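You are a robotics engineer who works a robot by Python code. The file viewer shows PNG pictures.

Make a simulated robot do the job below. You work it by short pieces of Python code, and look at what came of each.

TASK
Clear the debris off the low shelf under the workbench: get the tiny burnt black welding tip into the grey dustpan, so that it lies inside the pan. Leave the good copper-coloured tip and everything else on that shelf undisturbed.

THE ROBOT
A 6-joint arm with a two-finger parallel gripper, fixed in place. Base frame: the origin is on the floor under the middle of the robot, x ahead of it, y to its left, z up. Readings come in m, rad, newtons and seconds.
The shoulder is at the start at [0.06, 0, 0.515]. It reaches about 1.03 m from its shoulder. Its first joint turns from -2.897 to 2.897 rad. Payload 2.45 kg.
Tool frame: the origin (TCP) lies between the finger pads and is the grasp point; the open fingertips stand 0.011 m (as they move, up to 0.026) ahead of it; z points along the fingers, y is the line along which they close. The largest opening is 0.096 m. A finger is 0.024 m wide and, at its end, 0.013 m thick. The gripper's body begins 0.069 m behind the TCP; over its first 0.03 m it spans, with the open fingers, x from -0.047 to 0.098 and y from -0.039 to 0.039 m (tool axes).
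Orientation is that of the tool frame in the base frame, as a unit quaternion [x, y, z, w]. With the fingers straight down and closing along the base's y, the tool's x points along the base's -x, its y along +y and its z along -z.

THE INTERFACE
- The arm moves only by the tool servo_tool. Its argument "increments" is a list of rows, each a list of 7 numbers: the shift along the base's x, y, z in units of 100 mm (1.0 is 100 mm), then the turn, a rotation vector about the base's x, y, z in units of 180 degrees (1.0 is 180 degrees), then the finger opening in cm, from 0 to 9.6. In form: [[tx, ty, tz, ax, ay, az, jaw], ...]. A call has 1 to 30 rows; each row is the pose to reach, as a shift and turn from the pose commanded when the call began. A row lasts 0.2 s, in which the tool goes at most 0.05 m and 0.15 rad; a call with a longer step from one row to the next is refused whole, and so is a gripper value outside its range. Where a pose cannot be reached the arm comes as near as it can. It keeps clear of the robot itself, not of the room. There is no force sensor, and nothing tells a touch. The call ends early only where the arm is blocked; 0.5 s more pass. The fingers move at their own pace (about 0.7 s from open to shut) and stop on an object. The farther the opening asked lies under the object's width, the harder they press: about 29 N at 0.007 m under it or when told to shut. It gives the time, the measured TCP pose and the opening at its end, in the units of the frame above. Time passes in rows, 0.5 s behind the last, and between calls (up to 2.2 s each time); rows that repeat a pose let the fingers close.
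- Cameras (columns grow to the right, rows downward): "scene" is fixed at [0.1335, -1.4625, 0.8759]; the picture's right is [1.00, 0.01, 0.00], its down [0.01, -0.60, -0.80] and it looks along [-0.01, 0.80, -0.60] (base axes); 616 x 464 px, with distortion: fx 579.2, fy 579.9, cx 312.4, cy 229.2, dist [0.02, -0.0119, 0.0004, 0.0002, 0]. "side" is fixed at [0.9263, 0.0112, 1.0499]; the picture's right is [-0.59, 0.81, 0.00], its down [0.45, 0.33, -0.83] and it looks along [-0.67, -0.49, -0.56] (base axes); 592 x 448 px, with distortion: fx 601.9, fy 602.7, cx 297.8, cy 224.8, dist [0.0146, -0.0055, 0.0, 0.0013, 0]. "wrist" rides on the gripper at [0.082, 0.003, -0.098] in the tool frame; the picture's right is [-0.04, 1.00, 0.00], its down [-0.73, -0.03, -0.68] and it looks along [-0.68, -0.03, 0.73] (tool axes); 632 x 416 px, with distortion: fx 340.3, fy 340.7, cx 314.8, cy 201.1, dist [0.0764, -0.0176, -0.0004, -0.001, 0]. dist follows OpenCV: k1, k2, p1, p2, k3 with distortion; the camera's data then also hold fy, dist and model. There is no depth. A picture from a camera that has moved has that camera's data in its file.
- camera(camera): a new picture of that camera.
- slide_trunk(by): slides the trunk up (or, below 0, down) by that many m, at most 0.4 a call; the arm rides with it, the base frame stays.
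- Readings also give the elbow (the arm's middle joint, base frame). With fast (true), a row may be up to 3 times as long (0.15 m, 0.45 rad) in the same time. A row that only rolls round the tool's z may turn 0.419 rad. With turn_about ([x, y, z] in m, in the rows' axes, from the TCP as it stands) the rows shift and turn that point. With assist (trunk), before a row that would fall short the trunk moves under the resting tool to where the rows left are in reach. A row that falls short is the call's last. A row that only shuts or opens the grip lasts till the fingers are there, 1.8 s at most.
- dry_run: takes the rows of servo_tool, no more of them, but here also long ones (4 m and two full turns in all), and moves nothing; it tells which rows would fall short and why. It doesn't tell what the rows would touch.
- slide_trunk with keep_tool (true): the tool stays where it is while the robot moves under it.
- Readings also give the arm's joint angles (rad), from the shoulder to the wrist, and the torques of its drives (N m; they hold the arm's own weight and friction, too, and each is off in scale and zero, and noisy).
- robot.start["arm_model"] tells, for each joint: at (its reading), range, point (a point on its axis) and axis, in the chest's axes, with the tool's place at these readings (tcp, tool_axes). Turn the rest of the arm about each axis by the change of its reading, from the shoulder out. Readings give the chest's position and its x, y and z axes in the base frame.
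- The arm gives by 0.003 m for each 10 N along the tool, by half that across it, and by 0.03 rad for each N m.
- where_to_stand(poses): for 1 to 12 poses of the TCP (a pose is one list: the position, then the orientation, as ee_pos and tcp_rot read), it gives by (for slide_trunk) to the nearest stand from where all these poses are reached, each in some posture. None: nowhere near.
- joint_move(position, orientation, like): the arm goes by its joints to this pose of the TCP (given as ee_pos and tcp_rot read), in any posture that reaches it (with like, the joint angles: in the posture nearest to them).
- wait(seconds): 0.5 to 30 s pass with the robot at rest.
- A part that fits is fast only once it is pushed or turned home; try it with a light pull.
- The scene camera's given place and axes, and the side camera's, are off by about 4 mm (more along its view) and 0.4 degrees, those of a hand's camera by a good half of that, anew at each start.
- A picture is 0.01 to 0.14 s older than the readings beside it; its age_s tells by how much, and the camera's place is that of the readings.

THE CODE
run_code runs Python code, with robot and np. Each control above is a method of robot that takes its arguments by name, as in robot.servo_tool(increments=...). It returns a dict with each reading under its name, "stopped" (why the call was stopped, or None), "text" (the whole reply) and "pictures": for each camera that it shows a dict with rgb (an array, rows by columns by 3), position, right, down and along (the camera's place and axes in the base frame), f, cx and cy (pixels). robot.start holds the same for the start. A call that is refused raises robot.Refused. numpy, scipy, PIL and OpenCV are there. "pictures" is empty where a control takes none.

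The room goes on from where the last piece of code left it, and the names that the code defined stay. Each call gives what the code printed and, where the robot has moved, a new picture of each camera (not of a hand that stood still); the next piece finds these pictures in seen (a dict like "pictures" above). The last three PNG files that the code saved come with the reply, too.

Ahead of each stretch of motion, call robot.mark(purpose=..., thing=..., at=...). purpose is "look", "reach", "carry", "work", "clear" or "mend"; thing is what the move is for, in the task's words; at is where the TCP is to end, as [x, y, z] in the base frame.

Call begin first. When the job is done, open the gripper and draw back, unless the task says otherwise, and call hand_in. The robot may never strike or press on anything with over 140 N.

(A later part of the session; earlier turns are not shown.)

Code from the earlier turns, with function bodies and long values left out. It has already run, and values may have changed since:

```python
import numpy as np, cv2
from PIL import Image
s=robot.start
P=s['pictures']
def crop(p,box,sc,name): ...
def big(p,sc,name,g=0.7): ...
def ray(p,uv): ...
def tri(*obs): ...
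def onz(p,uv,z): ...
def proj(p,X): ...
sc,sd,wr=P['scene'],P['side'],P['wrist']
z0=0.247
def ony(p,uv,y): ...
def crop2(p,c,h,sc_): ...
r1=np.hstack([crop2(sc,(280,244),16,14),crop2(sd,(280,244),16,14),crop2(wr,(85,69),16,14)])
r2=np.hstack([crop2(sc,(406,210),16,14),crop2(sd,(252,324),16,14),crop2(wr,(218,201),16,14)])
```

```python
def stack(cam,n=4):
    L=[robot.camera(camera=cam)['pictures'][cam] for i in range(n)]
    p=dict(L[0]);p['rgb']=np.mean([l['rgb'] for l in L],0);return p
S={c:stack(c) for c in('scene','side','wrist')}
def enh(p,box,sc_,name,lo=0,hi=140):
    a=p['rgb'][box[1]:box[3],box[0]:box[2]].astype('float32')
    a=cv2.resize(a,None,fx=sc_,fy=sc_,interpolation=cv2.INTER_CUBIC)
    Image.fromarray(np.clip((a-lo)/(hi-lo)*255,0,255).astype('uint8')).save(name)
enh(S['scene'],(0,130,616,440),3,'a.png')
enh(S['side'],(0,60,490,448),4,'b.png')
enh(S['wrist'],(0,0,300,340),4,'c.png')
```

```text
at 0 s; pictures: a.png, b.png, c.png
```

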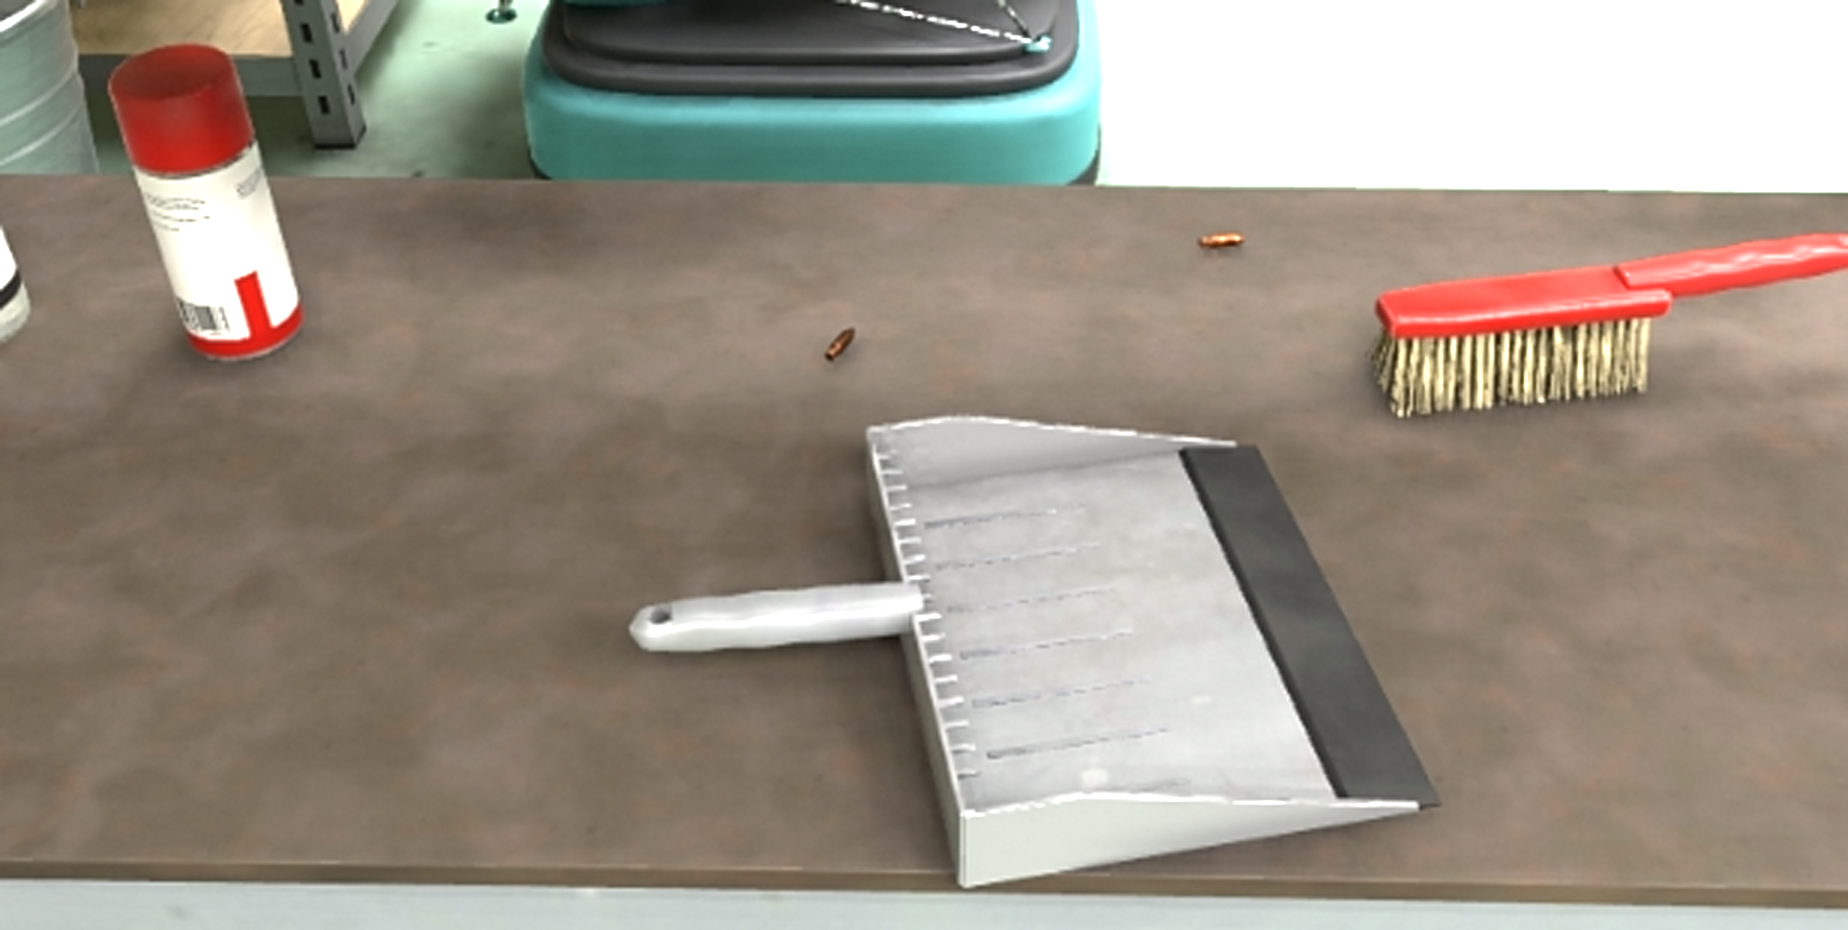

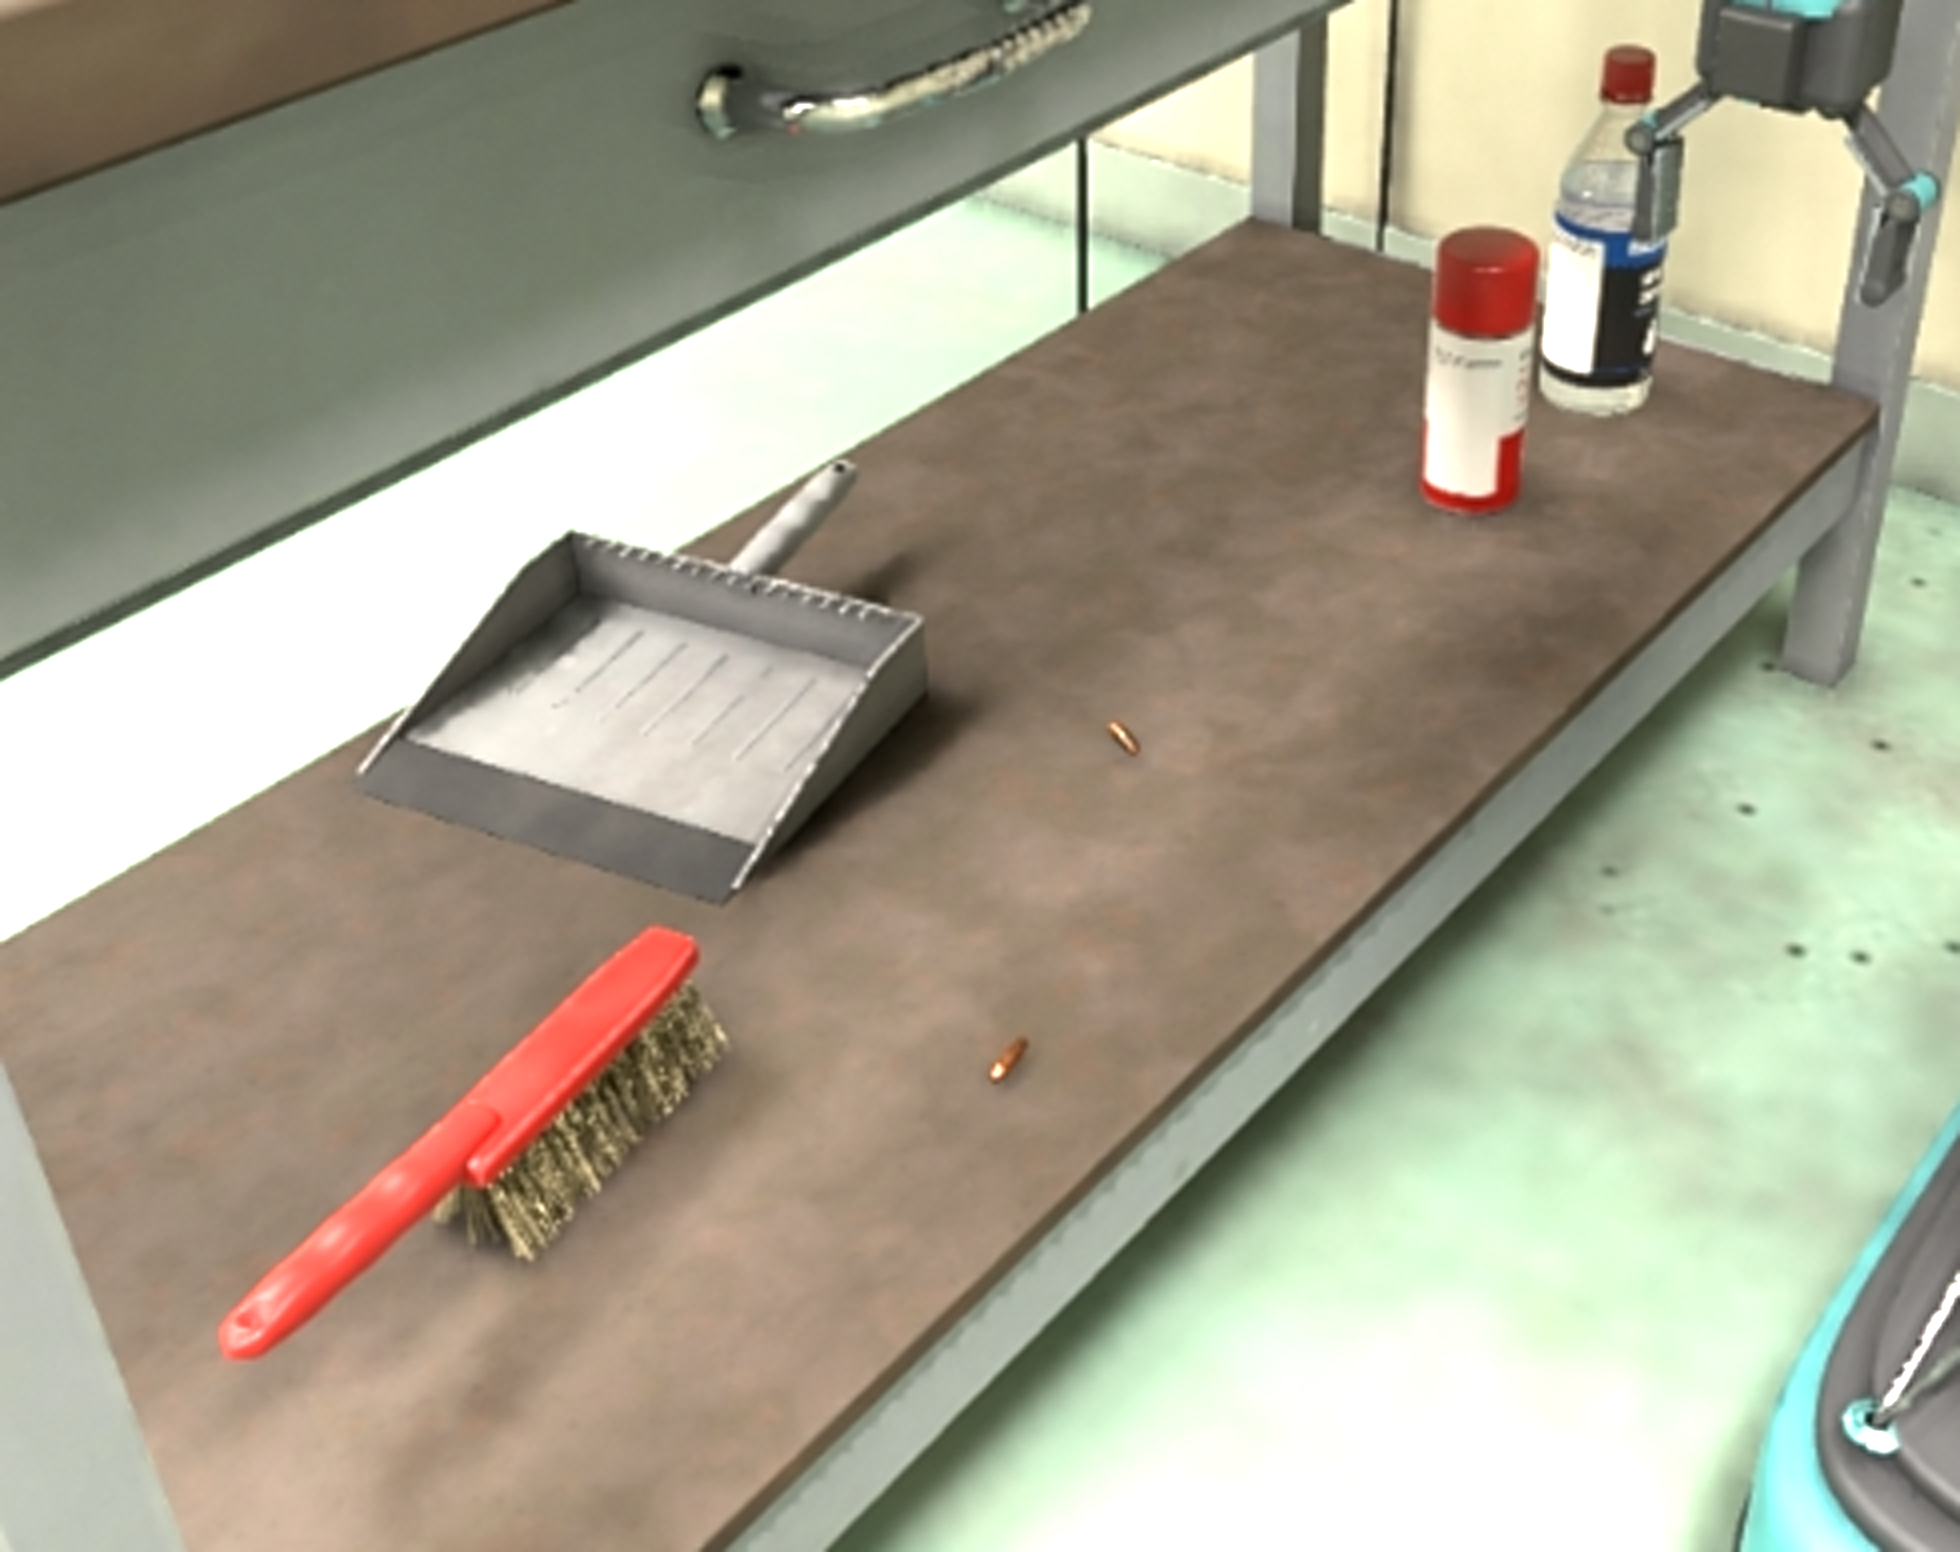

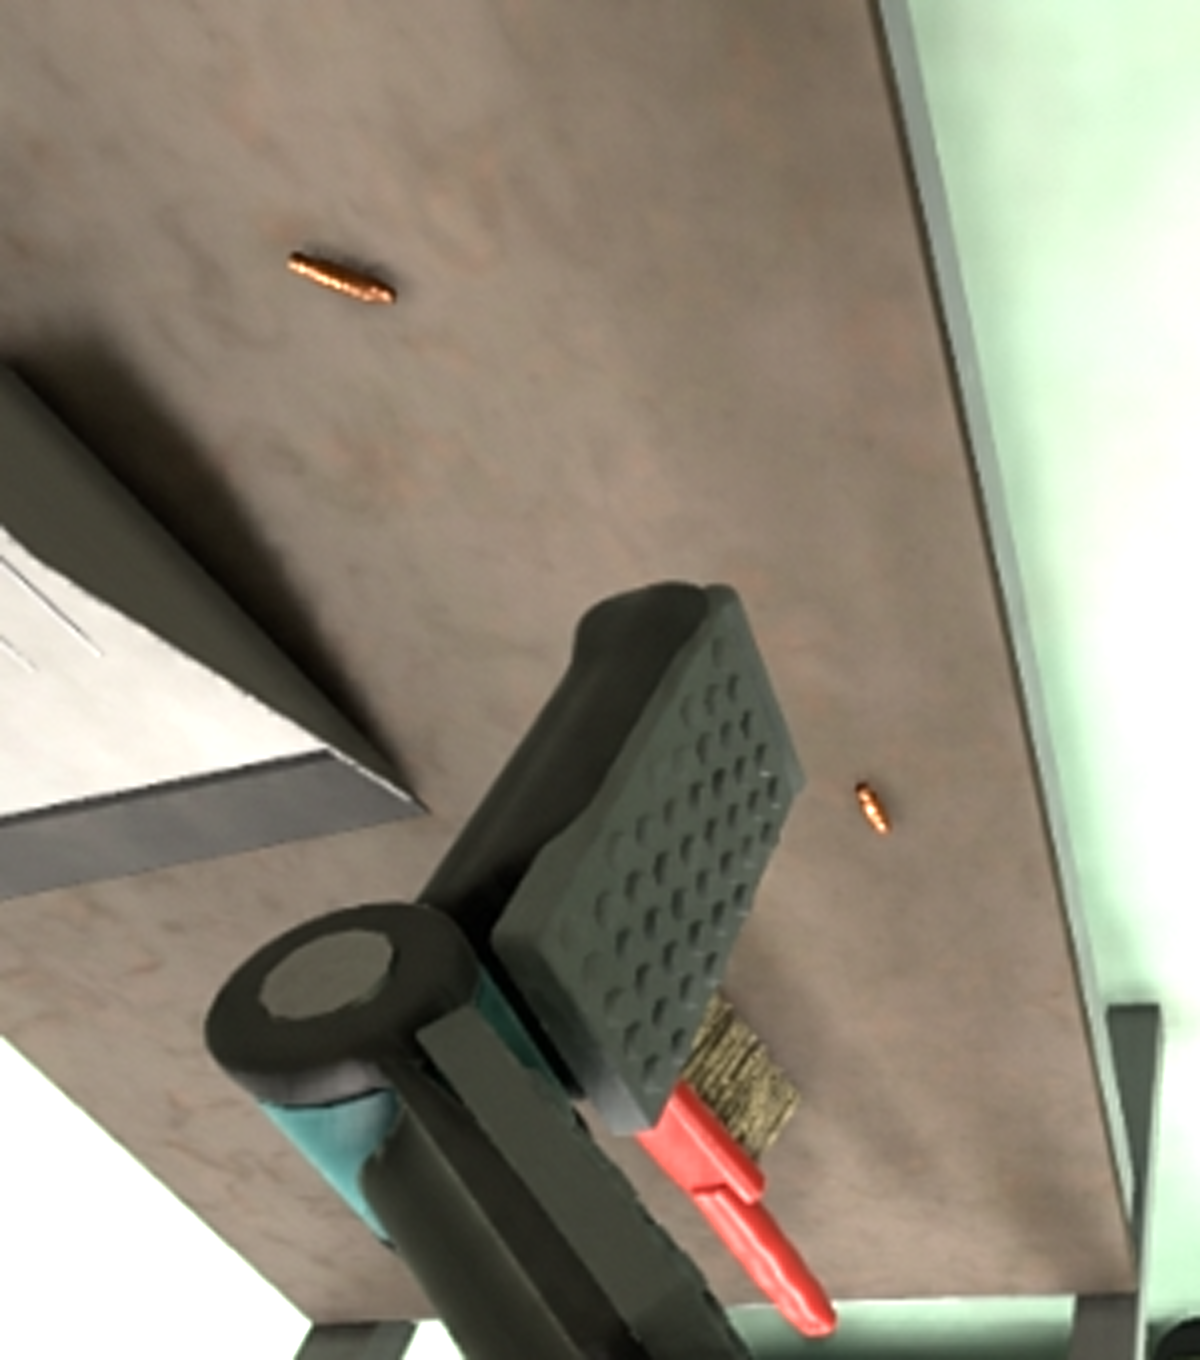

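```python
from scipy.spatial.transform import Rotation as R, Slerp
from scipy.optimize import least_squares
M=s['arm_model'];at=np.array(M['at']);pts=np.array(M['point']);axs=np.array(M['axis'])
def fk(q,chest=0.5145):
    Rm=np.eye(3);t=np.zeros(3);out=[]
    for i in range(7):
        out.append(Rm@pts[i]+t)
        if i==2: continue
        r=R.from_rotvec(axs[i]/np.linalg.norm(axs[i])*(q[i]-at[i])).as_matrix()
        t=Rm@(pts[i]-r@pts[i])+t;Rm=Rm@r
    off=np.array([0.0009,0,chest])
    return Rm@np.array(M['tcp'])+t+off,Rm@np.array(M['tool_axes']).T,np.array(out)+off
def ik(p,Rt,q0,chest=0.5145):
    def f(x):
        q=np.insert(x,2,0);a,b,_=fk(q,chest)
        return np.r_[a-p,0.3*R.from_matrix(b@Rt.T).as_rotvec()]
    r=least_squares(f,np.delete(q0,2));return np.insert(r.x,2,0),np.linalg.norm(r.fun)
R0=R.from_quat([0,1,0,0])
def ori(yaw,tilt=0):
    # yaw: deg about base z from the start; tilt: fingers lean toward tool -x
    return R.from_euler('z',yaw,degrees=True)*R0*R.from_euler('y',-tilt,degrees=True)
print('A ends',onz(sc,(276,248.5),.2505),onz(sc,(284.2,239.5),.2505),onz(wr,(72.3,65.3),.2505),onz(wr,(99,73.5),.2505),onz(sd,(277,240),.2505),onz(sd,(284,248.5),.2505))
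def clear(J):
    # distance of forearm axis / elbow / wrist from the apron's lower front corner region (y<-0.47,z>0.72)
    a,b,c=J[3],J[4],J[5];d=[]
    for u,v in((a,b),(b,c)):
        for t in np.linspace(0,1,20):
            x=u+(v-u)*t;d.append(np.hypot(max(x[1]+0.47,0),max(0.72-x[2],0)))
    return min(d)
for ch in(0.5145,0.4645):
  q=at.copy()
  for p,y,t in[((0.03,-0.39,0.48),-25,0),((0.08,-0.44,0.40),-45,0),((0.11,-0.5,0.35),-60,0),((0.08,-0.6,0.33),-100,0),((0.064,-0.665,0.32),-114,0),((0.064,-0.665,0.273),-114,0),((0.064,-0.665,0.273),-114,15),((0.1,-0.72,0.35),-100,10),((0.1,-0.72,0.35),-100,25),((0.17,-0.85,0.35),-85,25),((0.17,-0.85,0.28),-85,25)]:
    q,e=ik(np.array(p),ori(y,t).as_matrix(),q,ch);J=fk(q,ch)[2]
    print(ch,p,y,t,q.round(2),round(e,4),'elbow',J[3].round(2),'fore',J[4].round(2),'wrist',J[5].round(2),'clr',round(clear(J),3))
```

```text
A ends [ 0.0611 -0.6802  0.2505] [ 0.074  -0.6546  0.2505] [ 0.0599 -0.6784  0.2505] [ 0.0706 -0.6507  0.2505] [ 0.0505 -0.6823  0.2505] [ 0.0671 -0.6497  0.2505]
0.5145 (0.03, -0.39, 0.48) -25 0 [ 1.65  0.09  0.    2.2   0.    0.85 -1.21] 0.0 elbow [ 0.05 -0.08  0.93] fore [ 0.05 -0.19  0.87] wrist [ 0.03 -0.39  0.7 ] clr 0.082
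0.5145 (0.08, -0.44, 0.4) -45 0 [ 1.53  0.32  0.    2.15  0.    0.67 -0.74] 0.0 elbow [ 0.07 -0.17  0.9 ] fore [ 0.07 -0.28  0.83] wrist [ 0.08 -0.44  0.62] clr 0.085
0.5145 (0.11, -0.5, 0.35) -60 0 [ 1.47  0.52  0.    1.98  0.    0.64 -0.43] 0.0 elbow [ 0.08 -0.24  0.86] fore [ 0.09 -0.34  0.78] wrist [ 0.11 -0.5   0.57] clr 0.064
0.5145 (0.08, -0.6, 0.33) -100 0 [1.54 0.72 0.   1.65 0.   0.77 0.21] 0.0 elbow [ 0.07 -0.3   0.8 ] fore [ 0.07 -0.42  0.74] wrist [ 0.08 -0.6   0.55] clr 0.024
0.5145 (0.064, -0.665, 0.32) -114 0 [1.57 0.87 0.   1.39 0.   0.88 0.42] 0.0 elbow [ 0.06 -0.34  0.75] fore [ 0.06 -0.46  0.71] wrist [ 0.06 -0.66  0.54] clr 0.015
0.5145 (0.064, -0.665, 0.273) -114 0 [1.57 0.94 0.   1.39 0.   0.81 0.42] 0.0 elbow [ 0.06 -0.36  0.73] fore [ 0.06 -0.48  0.67] wrist [ 0.06 -0.66  0.49] clr 0.039
0.5145 (0.064, -0.665, 0.273) -114 15 [ 1.53  0.85  0.    1.61 -0.26  0.46  0.68] 0.0 elbow [ 0.08 -0.34  0.76] fore [ 0.08 -0.45  0.69] wrist [ 0.09 -0.61  0.49] clr 0.038
0.5145 (0.1, -0.72, 0.35) -100 10 [ 1.5   0.87  0.    1.3  -0.06  0.8   0.28] 0.0 elbow [ 0.08 -0.34  0.75] fore [ 0.09 -0.47  0.72] wrist [ 0.11 -0.68  0.57] clr 0.005
0.5145 (0.1, -0.72, 0.35) -100 25 [ 1.48  0.78  0.    1.54 -0.28  0.42  0.49] 0.0 elbow [ 0.09 -0.32  0.78] fore [ 0.1  -0.44  0.73] wrist [ 0.12 -0.63  0.55] clr 0.017
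0.5145 (0.17, -0.85, 0.35) -85 25 [ 1.44  1.12  0.    0.83 -0.03  0.75  0.06] 0.0 elbow [ 0.11 -0.39  0.66] fore [ 0.13 -0.52  0.65] wrist [ 0.16 -0.76  0.55] clr 0.068
0.5145 (0.17, -0.85, 0.28) -85 25 [ 1.44  1.22  0.    0.83 -0.03  0.66  0.07] 0.0 elbow [ 0.11 -0.4   0.62] fore [ 0.13 -0.53  0.6 ] wrist [ 0.16 -0.76  0.48] clr 0.108
0.4645 (0.03, -0.39, 0.48) -25 0 [ 1.65  0.02  0.    2.13  0.    0.99 -1.21] 0.0 elbow [ 0.06 -0.05  0.88] fore [ 0.05 -0.17  0.85] wrist [ 0.03 -0.39  0.7 ] clr 0.082
0.4645 (0.08, -0.44, 0.4) -45 0 [ 1.53  0.24  0.    2.1   0.    0.8  -0.74] 0.0 elbow [ 0.07 -0.14  0.86] fore [ 0.07 -0.25  0.8 ] wrist [ 0.08 -0.44  0.62] clr 0.092
0.4645 (0.11, -0.5, 0.35) -60 0 [ 1.47  0.43  0.    1.96  0.    0.75 -0.43] 0.0 elbow [ 0.08 -0.21  0.83] fore [ 0.09 -0.32  0.76] wrist [ 0.11 -0.5   0.57] clr 0.079
0.4645 (0.08, -0.6, 0.33) -100 0 [1.54 0.65 0.   1.63 0.   0.86 0.21] 0.0 elbow [ 0.07 -0.28  0.77] fore [ 0.07 -0.4   0.72] wrist [ 0.08 -0.6   0.55] clr 0.043
0.4645 (0.064, -0.665, 0.32) -114 0 [1.57 0.8  0.   1.37 0.   0.97 0.42] 0.0 elbow [ 0.06 -0.33  0.73] fore [ 0.06 -0.45  0.69] wrist [ 0.06 -0.66  0.54] clr 0.037
0.4645 (0.064, -0.665, 0.273) -114 0 [1.57 0.86 0.   1.39 0.   0.89 0.42] 0.0 elbow [ 0.06 -0.34  0.71] fore [ 0.06 -0.46  0.66] wrist [ 0.06 -0.66  0.49] clr 0.06
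0.4645 (0.064, -0.665, 0.273) -114 15 [ 1.53  0.77  0.    1.61 -0.23  0.54  0.64] 0.0 elbow [ 0.07 -0.32  0.74] fore [ 0.08 -0.43  0.68] wrist [ 0.09 -0.61  0.49] clr 0.059
0.4645 (0.1, -0.72, 0.35) -100 10 [ 1.5   0.81  0.    1.27 -0.05  0.89  0.27] 0.0 elbow [ 0.08 -0.33  0.72] fore [ 0.09 -0.46  0.7 ] wrist [ 0.11 -0.68  0.57] clr 0.028
0.4645 (0.1, -0.72, 0.35) -100 25 [ 1.48  0.71  0.    1.52 -0.23  0.5   0.44] 0.0 elbow [ 0.09 -0.3   0.75] fore [ 0.1  -0.42  0.71] wrist [ 0.12 -0.63  0.55] clr 0.037
0.4645 (0.17, -0.85, 0.35) -85 25 [ 1.44  1.08  0.    0.8  -0.03  0.83  0.06] 0.0 elbow [ 0.11 -0.38  0.63] fore [ 0.13 -0.51  0.63] wrist [ 0.16 -0.76  0.55] clr 0.091
0.4645 (0.17, -0.85, 0.28) -85 25 [ 1.44  1.15  0.    0.84 -0.03  0.72  0.06] 0.0 elbow [ 0.11 -0.39  0.6 ] fore [ 0.13 -0.52  0.59] wrist [ 0.16 -0.76  0.48] clr 0.128
at 0 s; pictures: none, as the robot has not moved
```

```python
from scipy.interpolate import PchipInterpolator, CubicSpline
def clear(J):
    a,b,c=J[3],J[4],J[5];d=[]
    for u,v in((a,b),(b,c)):
        for t in np.linspace(0,1,30):
            x=u+(v-u)*t;d.append(np.hypot(max(x[1]+0.47,0),max(0.735-x[2],0)))
    return min(d)
cmd=dict(v=np.array([-0.0242,-0.3669,0.5979,0,0,9.6]))   # x y z yaw tilt jaw
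def path(wps,n,v0=None):
    W=np.array([cmd['v'] if v0 is None else v0]+[list(w) for w in wps],float)
    d=np.maximum(np.linalg.norm(np.diff(W[:,:3],axis=0),axis=1),np.linalg.norm(np.diff(W[:,3:5],axis=0),axis=1)*np.pi/180/4)+1e-6
    u=np.r_[0,np.cumsum(d)];u/=u[-1]
    t=np.arange(1,n+1)/n;e=0.55*t+0.45*(3*t**2-2*t**3)
    return PchipInterpolator(u,W)(e)
def rows(V,v0=None):
    v0=cmd['v'] if v0 is None else v0
    r0=ori(v0[3],v0[4])
    return [list((v[:3]-v0[:3])*10)+list((ori(v[3],v[4])*r0.inv()).as_rotvec()/np.pi)+[float(np.clip(v[5],0,9.6))] for v in V]
def check(V,q,ch):
    for v in V:
        q,e=ik(v[:3],ori(v[3],v[4]).as_matrix(),np.array(q),ch);J=fk(q,ch)[2]
        print(v.round(3),q.round(2),round(e,3),'clr',round(clear(J),3))
    return q
def go(V):
    global last
    last=robot.servo_tool(increments=[[float(x) for x in r] for r in rows(V)]);cmd['v']=V[-1].copy();print(last['text']);return last
v0=cmd['v'].copy();v0[2]-=0.05
V1=path([(0.03,-0.395,0.425,-30,0,6.5),(0.10,-0.50,0.325,-66,0,3.2)],11,v0)
q=check(V1,at,0.4645)
print(robot.dry_run(increments=[[float(x) for x in r] for r in rows(V1)])['text'])
V2=path([(0.09,-0.60,0.297,-104,0,3.2),(0.064,-0.665,0.29,-113,0,3.2)],8,V1[-1]);q=check(V2,q,0.4645)
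```

```text
[-0.017 -0.368  0.53  -3.907  0.     9.177] [ 1.78 -0.07  0.    2.09  0.    1.12 -1.71] 0.0 clr 0.102
[-8.000e-03 -3.700e-01  5.070e-01 -9.010e+00  0.000e+00  8.633e+00] [ 1.76 -0.04  0.    2.13  0.    1.06 -1.6 ] 0.0 clr 0.1
[ 3.0000e-03 -3.7600e-01  4.8100e-01 -1.5056e+01  0.0000e+00  8.0010e+00] [ 1.72 -0.01  0.    2.16  0.    0.99 -1.46] 0.0 clr 0.1
[ 1.5000e-02 -3.8400e-01  4.5400e-01 -2.1793e+01  0.0000e+00  7.3130e+00] [ 1.69  0.04  0.    2.18  0.    0.91 -1.31] 0.0 clr 0.104
[ 2.8000e-02 -3.9400e-01  4.2800e-01 -2.8964e+01  0.0000e+00  6.6010e+00] [ 1.65  0.1   0.    2.2   0.    0.85 -1.15] 0.0 clr 0.114
[  0.042  -0.406   0.404 -36.305   0.      5.892] [ 1.62  0.16  0.    2.19  0.    0.79 -0.98] 0.0 clr 0.122
[  0.056  -0.423   0.382 -43.546   0.      5.209] [ 1.58  0.23  0.    2.17  0.    0.74 -0.82] 0.0 clr 0.123
[  0.069  -0.444   0.363 -50.415   0.      4.576] [ 1.55  0.3   0.    2.13  0.    0.71 -0.67] 0.0 clr 0.118
[  0.081  -0.465   0.346 -56.635   0.      4.017] [ 1.53  0.37  0.    2.07  0.    0.69 -0.54] 0.0 clr 0.111
[  0.092  -0.484   0.334 -61.924   0.      3.552] [ 1.51  0.43  0.    2.02  0.    0.69 -0.43] 0.0 clr 0.103
[  0.1    -0.5     0.325 -66.      0.      3.2  ] [ 1.49  0.47  0.    1.97  0.    0.69 -0.34] 0.0 clr 0.097
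every row is in reach
[  0.1    -0.509   0.321 -72.061   0.      3.2  ] [ 1.49  0.5   0.    1.95  0.    0.7  -0.24] 0.0 clr 0.094
[  0.099  -0.523   0.315 -79.704   0.      3.2  ] [ 1.5   0.53  0.    1.91  0.    0.7  -0.11] 0.0 clr 0.088
[  0.097  -0.542   0.309 -87.815   0.      3.2  ] [1.5  0.57 0.   1.85 0.   0.72 0.03] 0.0 clr 0.081
[ 9.5000e-02 -5.6500e-01  3.0300e-01 -9.5477e+01  0.0000e+00  3.2000e+00] [1.51 0.62 0.   1.77 0.   0.75 0.16] 0.0 clr 0.073
[ 9.10000e-02 -5.91000e-01  2.98000e-01 -1.02044e+02  0.00000e+00
  3.20000e+00] [1.52 0.68 0.   1.68 0.   0.78 0.26] 0.0 clr 0.066
[ 8.5000e-02 -6.1700e-01  2.9500e-01 -1.0717e+02  0.0000e+00  3.2000e+00] [1.53 0.73 0.   1.58 0.   0.83 0.34] 0.0 clr 0.061
[ 7.40000e-02 -6.44000e-01  2.92000e-01 -1.10781e+02  0.00000e+00
  3.20000e+00] [1.55 0.79 0.   1.48 0.   0.87 0.38] 0.0 clr 0.06
[ 6.40e-02 -6.65e-01  2.90e-01 -1.13e+02  0.00e+00  3.20e+00] [1.57 0.84 0.   1.39 0.   0.92 0.41] 0.0 clr 0.065
at 0 s; pictures: scene, wrist, side
```

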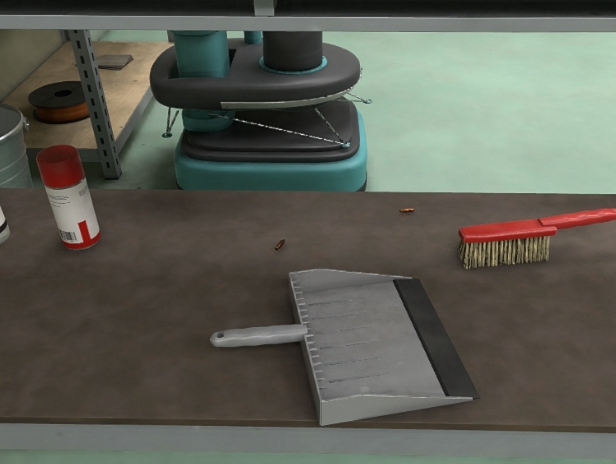

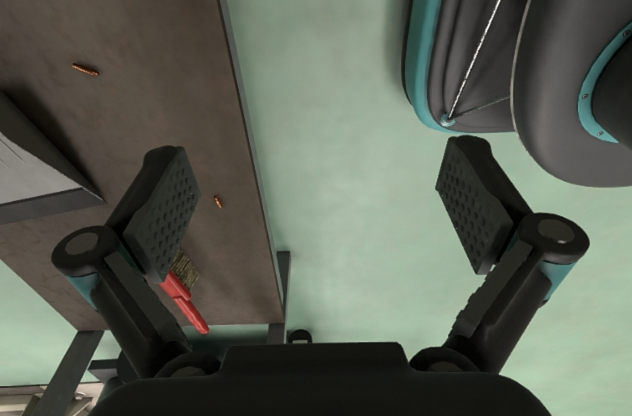

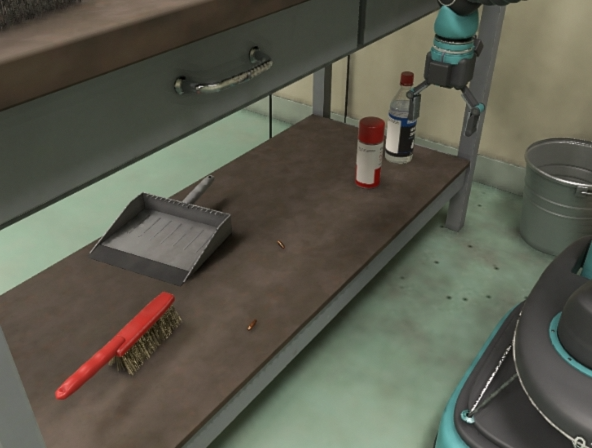

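```python
np.set_printoptions(suppress=True,linewidth=160)
robot.mark(purpose="reach",thing="burnt black welding tip",at=[0.10,-0.50,0.325])
r=robot.slide_trunk(by=-0.05);print(r['text'])
cmd['v'][2]=0.5979+(r['chest position'][2]-0.5145)
V1=path([(0.03,-0.395,0.425,-37,0,8.4),(0.10,-0.50,0.325,-78,0,7.0)],12)
print(np.abs(np.diff(V1[:,3])).max())
if r['stopped'] is None: go(V1)
```

```text
clock: 1.2
ee_pos: [-0.0237, -0.3679, 0.5487]
tcp_rot: [0.0, 1.0, -0.001, 0.0]
opening: 0.096
joint angles: [1.796, -0.079, 0.0, 2.047, 0.0, 1.171, -1.796]
joint torques: [1.09, -9.11, 1.09, -10.0, 0.04, -0.06, -0.03]
elbow: [0.0591, -0.008, 0.8825]
trunk travel left (down, up): [0.0, 0.15]
chest position: [0.0009, -0.0009, 0.4652]
chest axes: [[1.0, 0.0001, 0.0], [-0.0001, 1.0, 0.0001], [0.0, -0.0001, 1.0]]
7.9218755263959935
clock: 4.1
ee_pos: [0.1019, -0.499, 0.3244]
tcp_rot: [0.63, 0.777, -0.001, 0.0]
opening: 0.0697
joint angles: [1.489, 0.473, 0.0, 1.977, -0.003, 0.693, -0.122]
joint torques: [1.03, -20.59, 0.87, -7.34, 0.02, -0.03, -0.08]
elbow: [0.0792, -0.2265, 0.8161]
joints allow a turn about the tool's z of: [3.142, -2.793]
trunk travel left (down, up): [0.0, 0.15]
chest position: [0.0009, -0.0009, 0.4652]
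chest axes: [[1.0, 0.0, 0.0], [0.0, 1.0, 0.0002], [0.0, -0.0002, 1.0]]
at 4 s; pictures: scene, wrist, side
```

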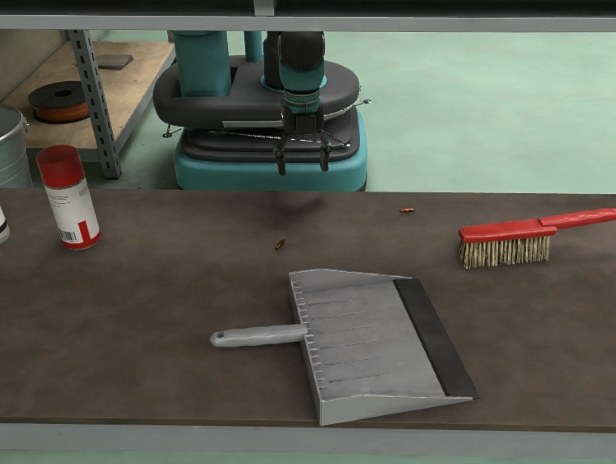

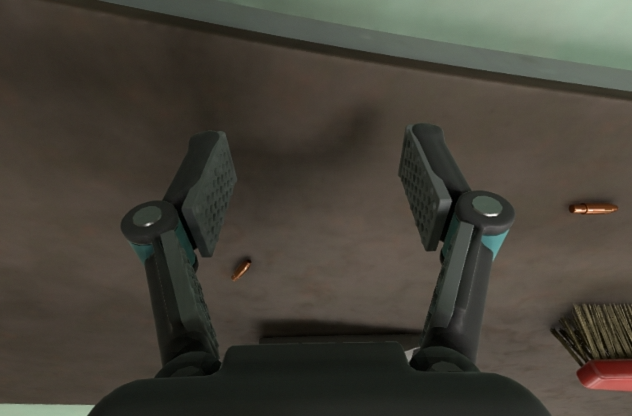

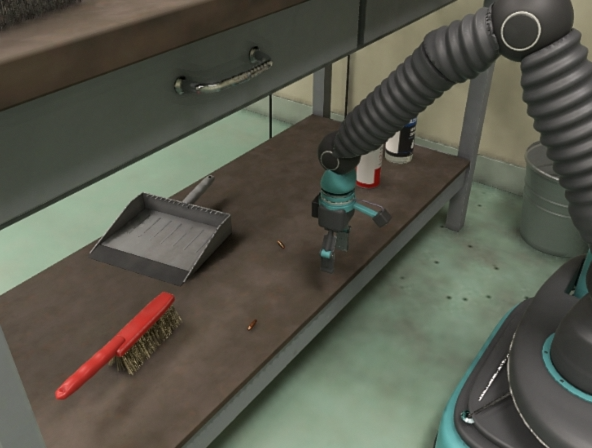

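```python
W1=stack('wrist');S1=stack('side',2)
def cr(p,c,hw,hh,k):
    a=p['rgb'][c[1]-hh:c[1]+hh,c[0]-hw:c[0]+hw].astype('float32')
    return np.clip(cv2.resize(a,None,fx=k,fy=k,interpolation=cv2.INTER_CUBIC),0,255).astype('uint8')
Image.fromarray(np.hstack([cr(W1,(242,269),32,24,13),cr(W1,(593,209),32,24,13)])).save('a.png')
J=fk(np.array(last['joint angles']),0.4652)[2]
im=cv2.resize(S1['rgb'].astype('uint8'),None,fx=3,fy=3,interpolation=cv2.INTER_CUBIC)
uv=(proj(S1,J[[1,3,4,5,6]])+.5)*3
cv2.polylines(im,[uv.astype('int32')],False,(255,255,0),1)
for r_ in(0.04,0.05):
    d=J[5]-J[4];d/=np.linalg.norm(d);n=np.cross(d,[1,0,0]);n/=np.linalg.norm(n)
    for sg in(1,-1):
        cv2.polylines(im,[((proj(S1,[J[4]+sg*n*r_,J[5]+sg*n*r_])+.5)*3).astype('int32')],False,(255,0,0) if r_==.05 else (0,255,0),1)
Image.fromarray(im[:900,800:]).save('b.png')
print(tri((wr,(85.2,69.3)),(W1,(241.5,269))),tri((wr,(217.7,201.5)),(W1,(593,209))))
```

```text
(array([ 0.0659, -0.667 ,  0.2473]), [np.float64(0.0004), np.float64(0.0004)]) (array([ 0.305 , -0.555 ,  0.2458]), [np.float64(0.0014), np.float64(0.0014)])
at 4 s; pictures: a.png, b.png
```

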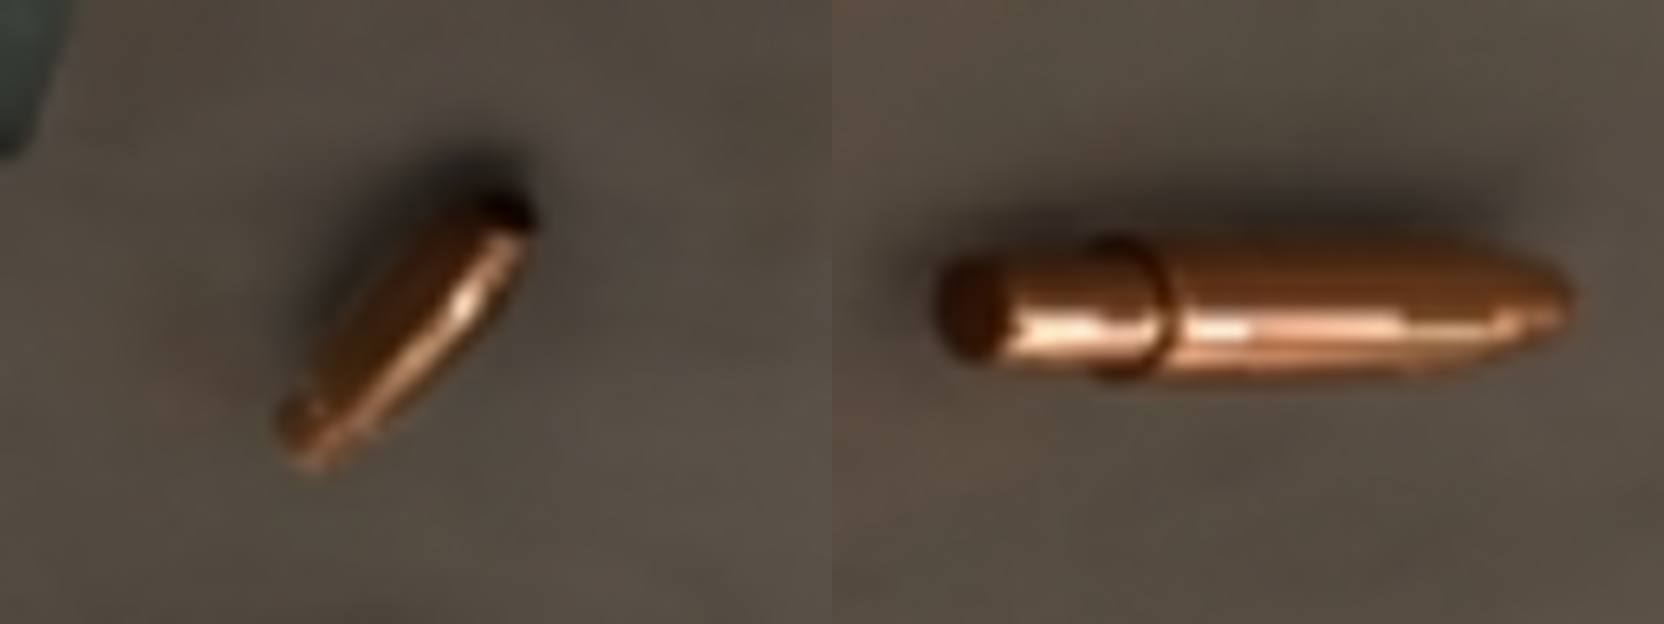

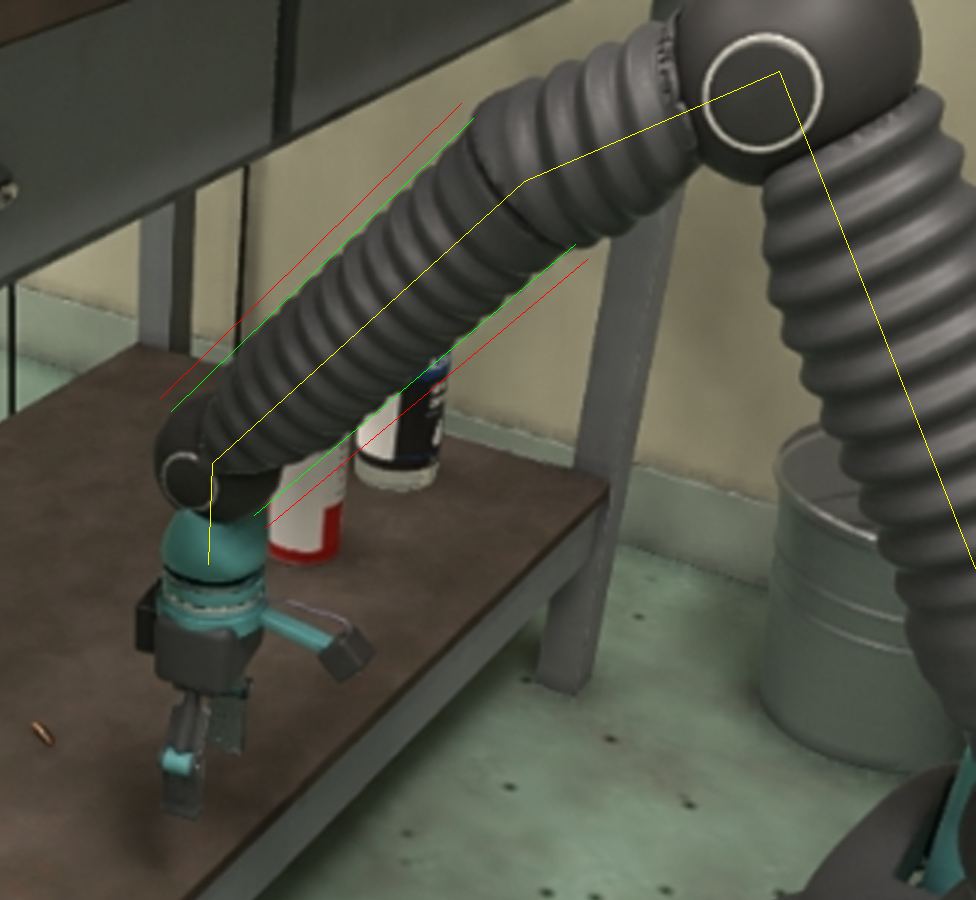

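```python
enh(W1,(0,0,632,416),3,'a.png',0,130)
S1c=stack('scene',6)
enh(S1c,(370,190,616,420),7,'b.png',10,120)
enh(stack('side',6),(20,160,260,420),6,'c.png',0,120)
```

```text
at 4 s; pictures: a.png, b.png, c.png
```

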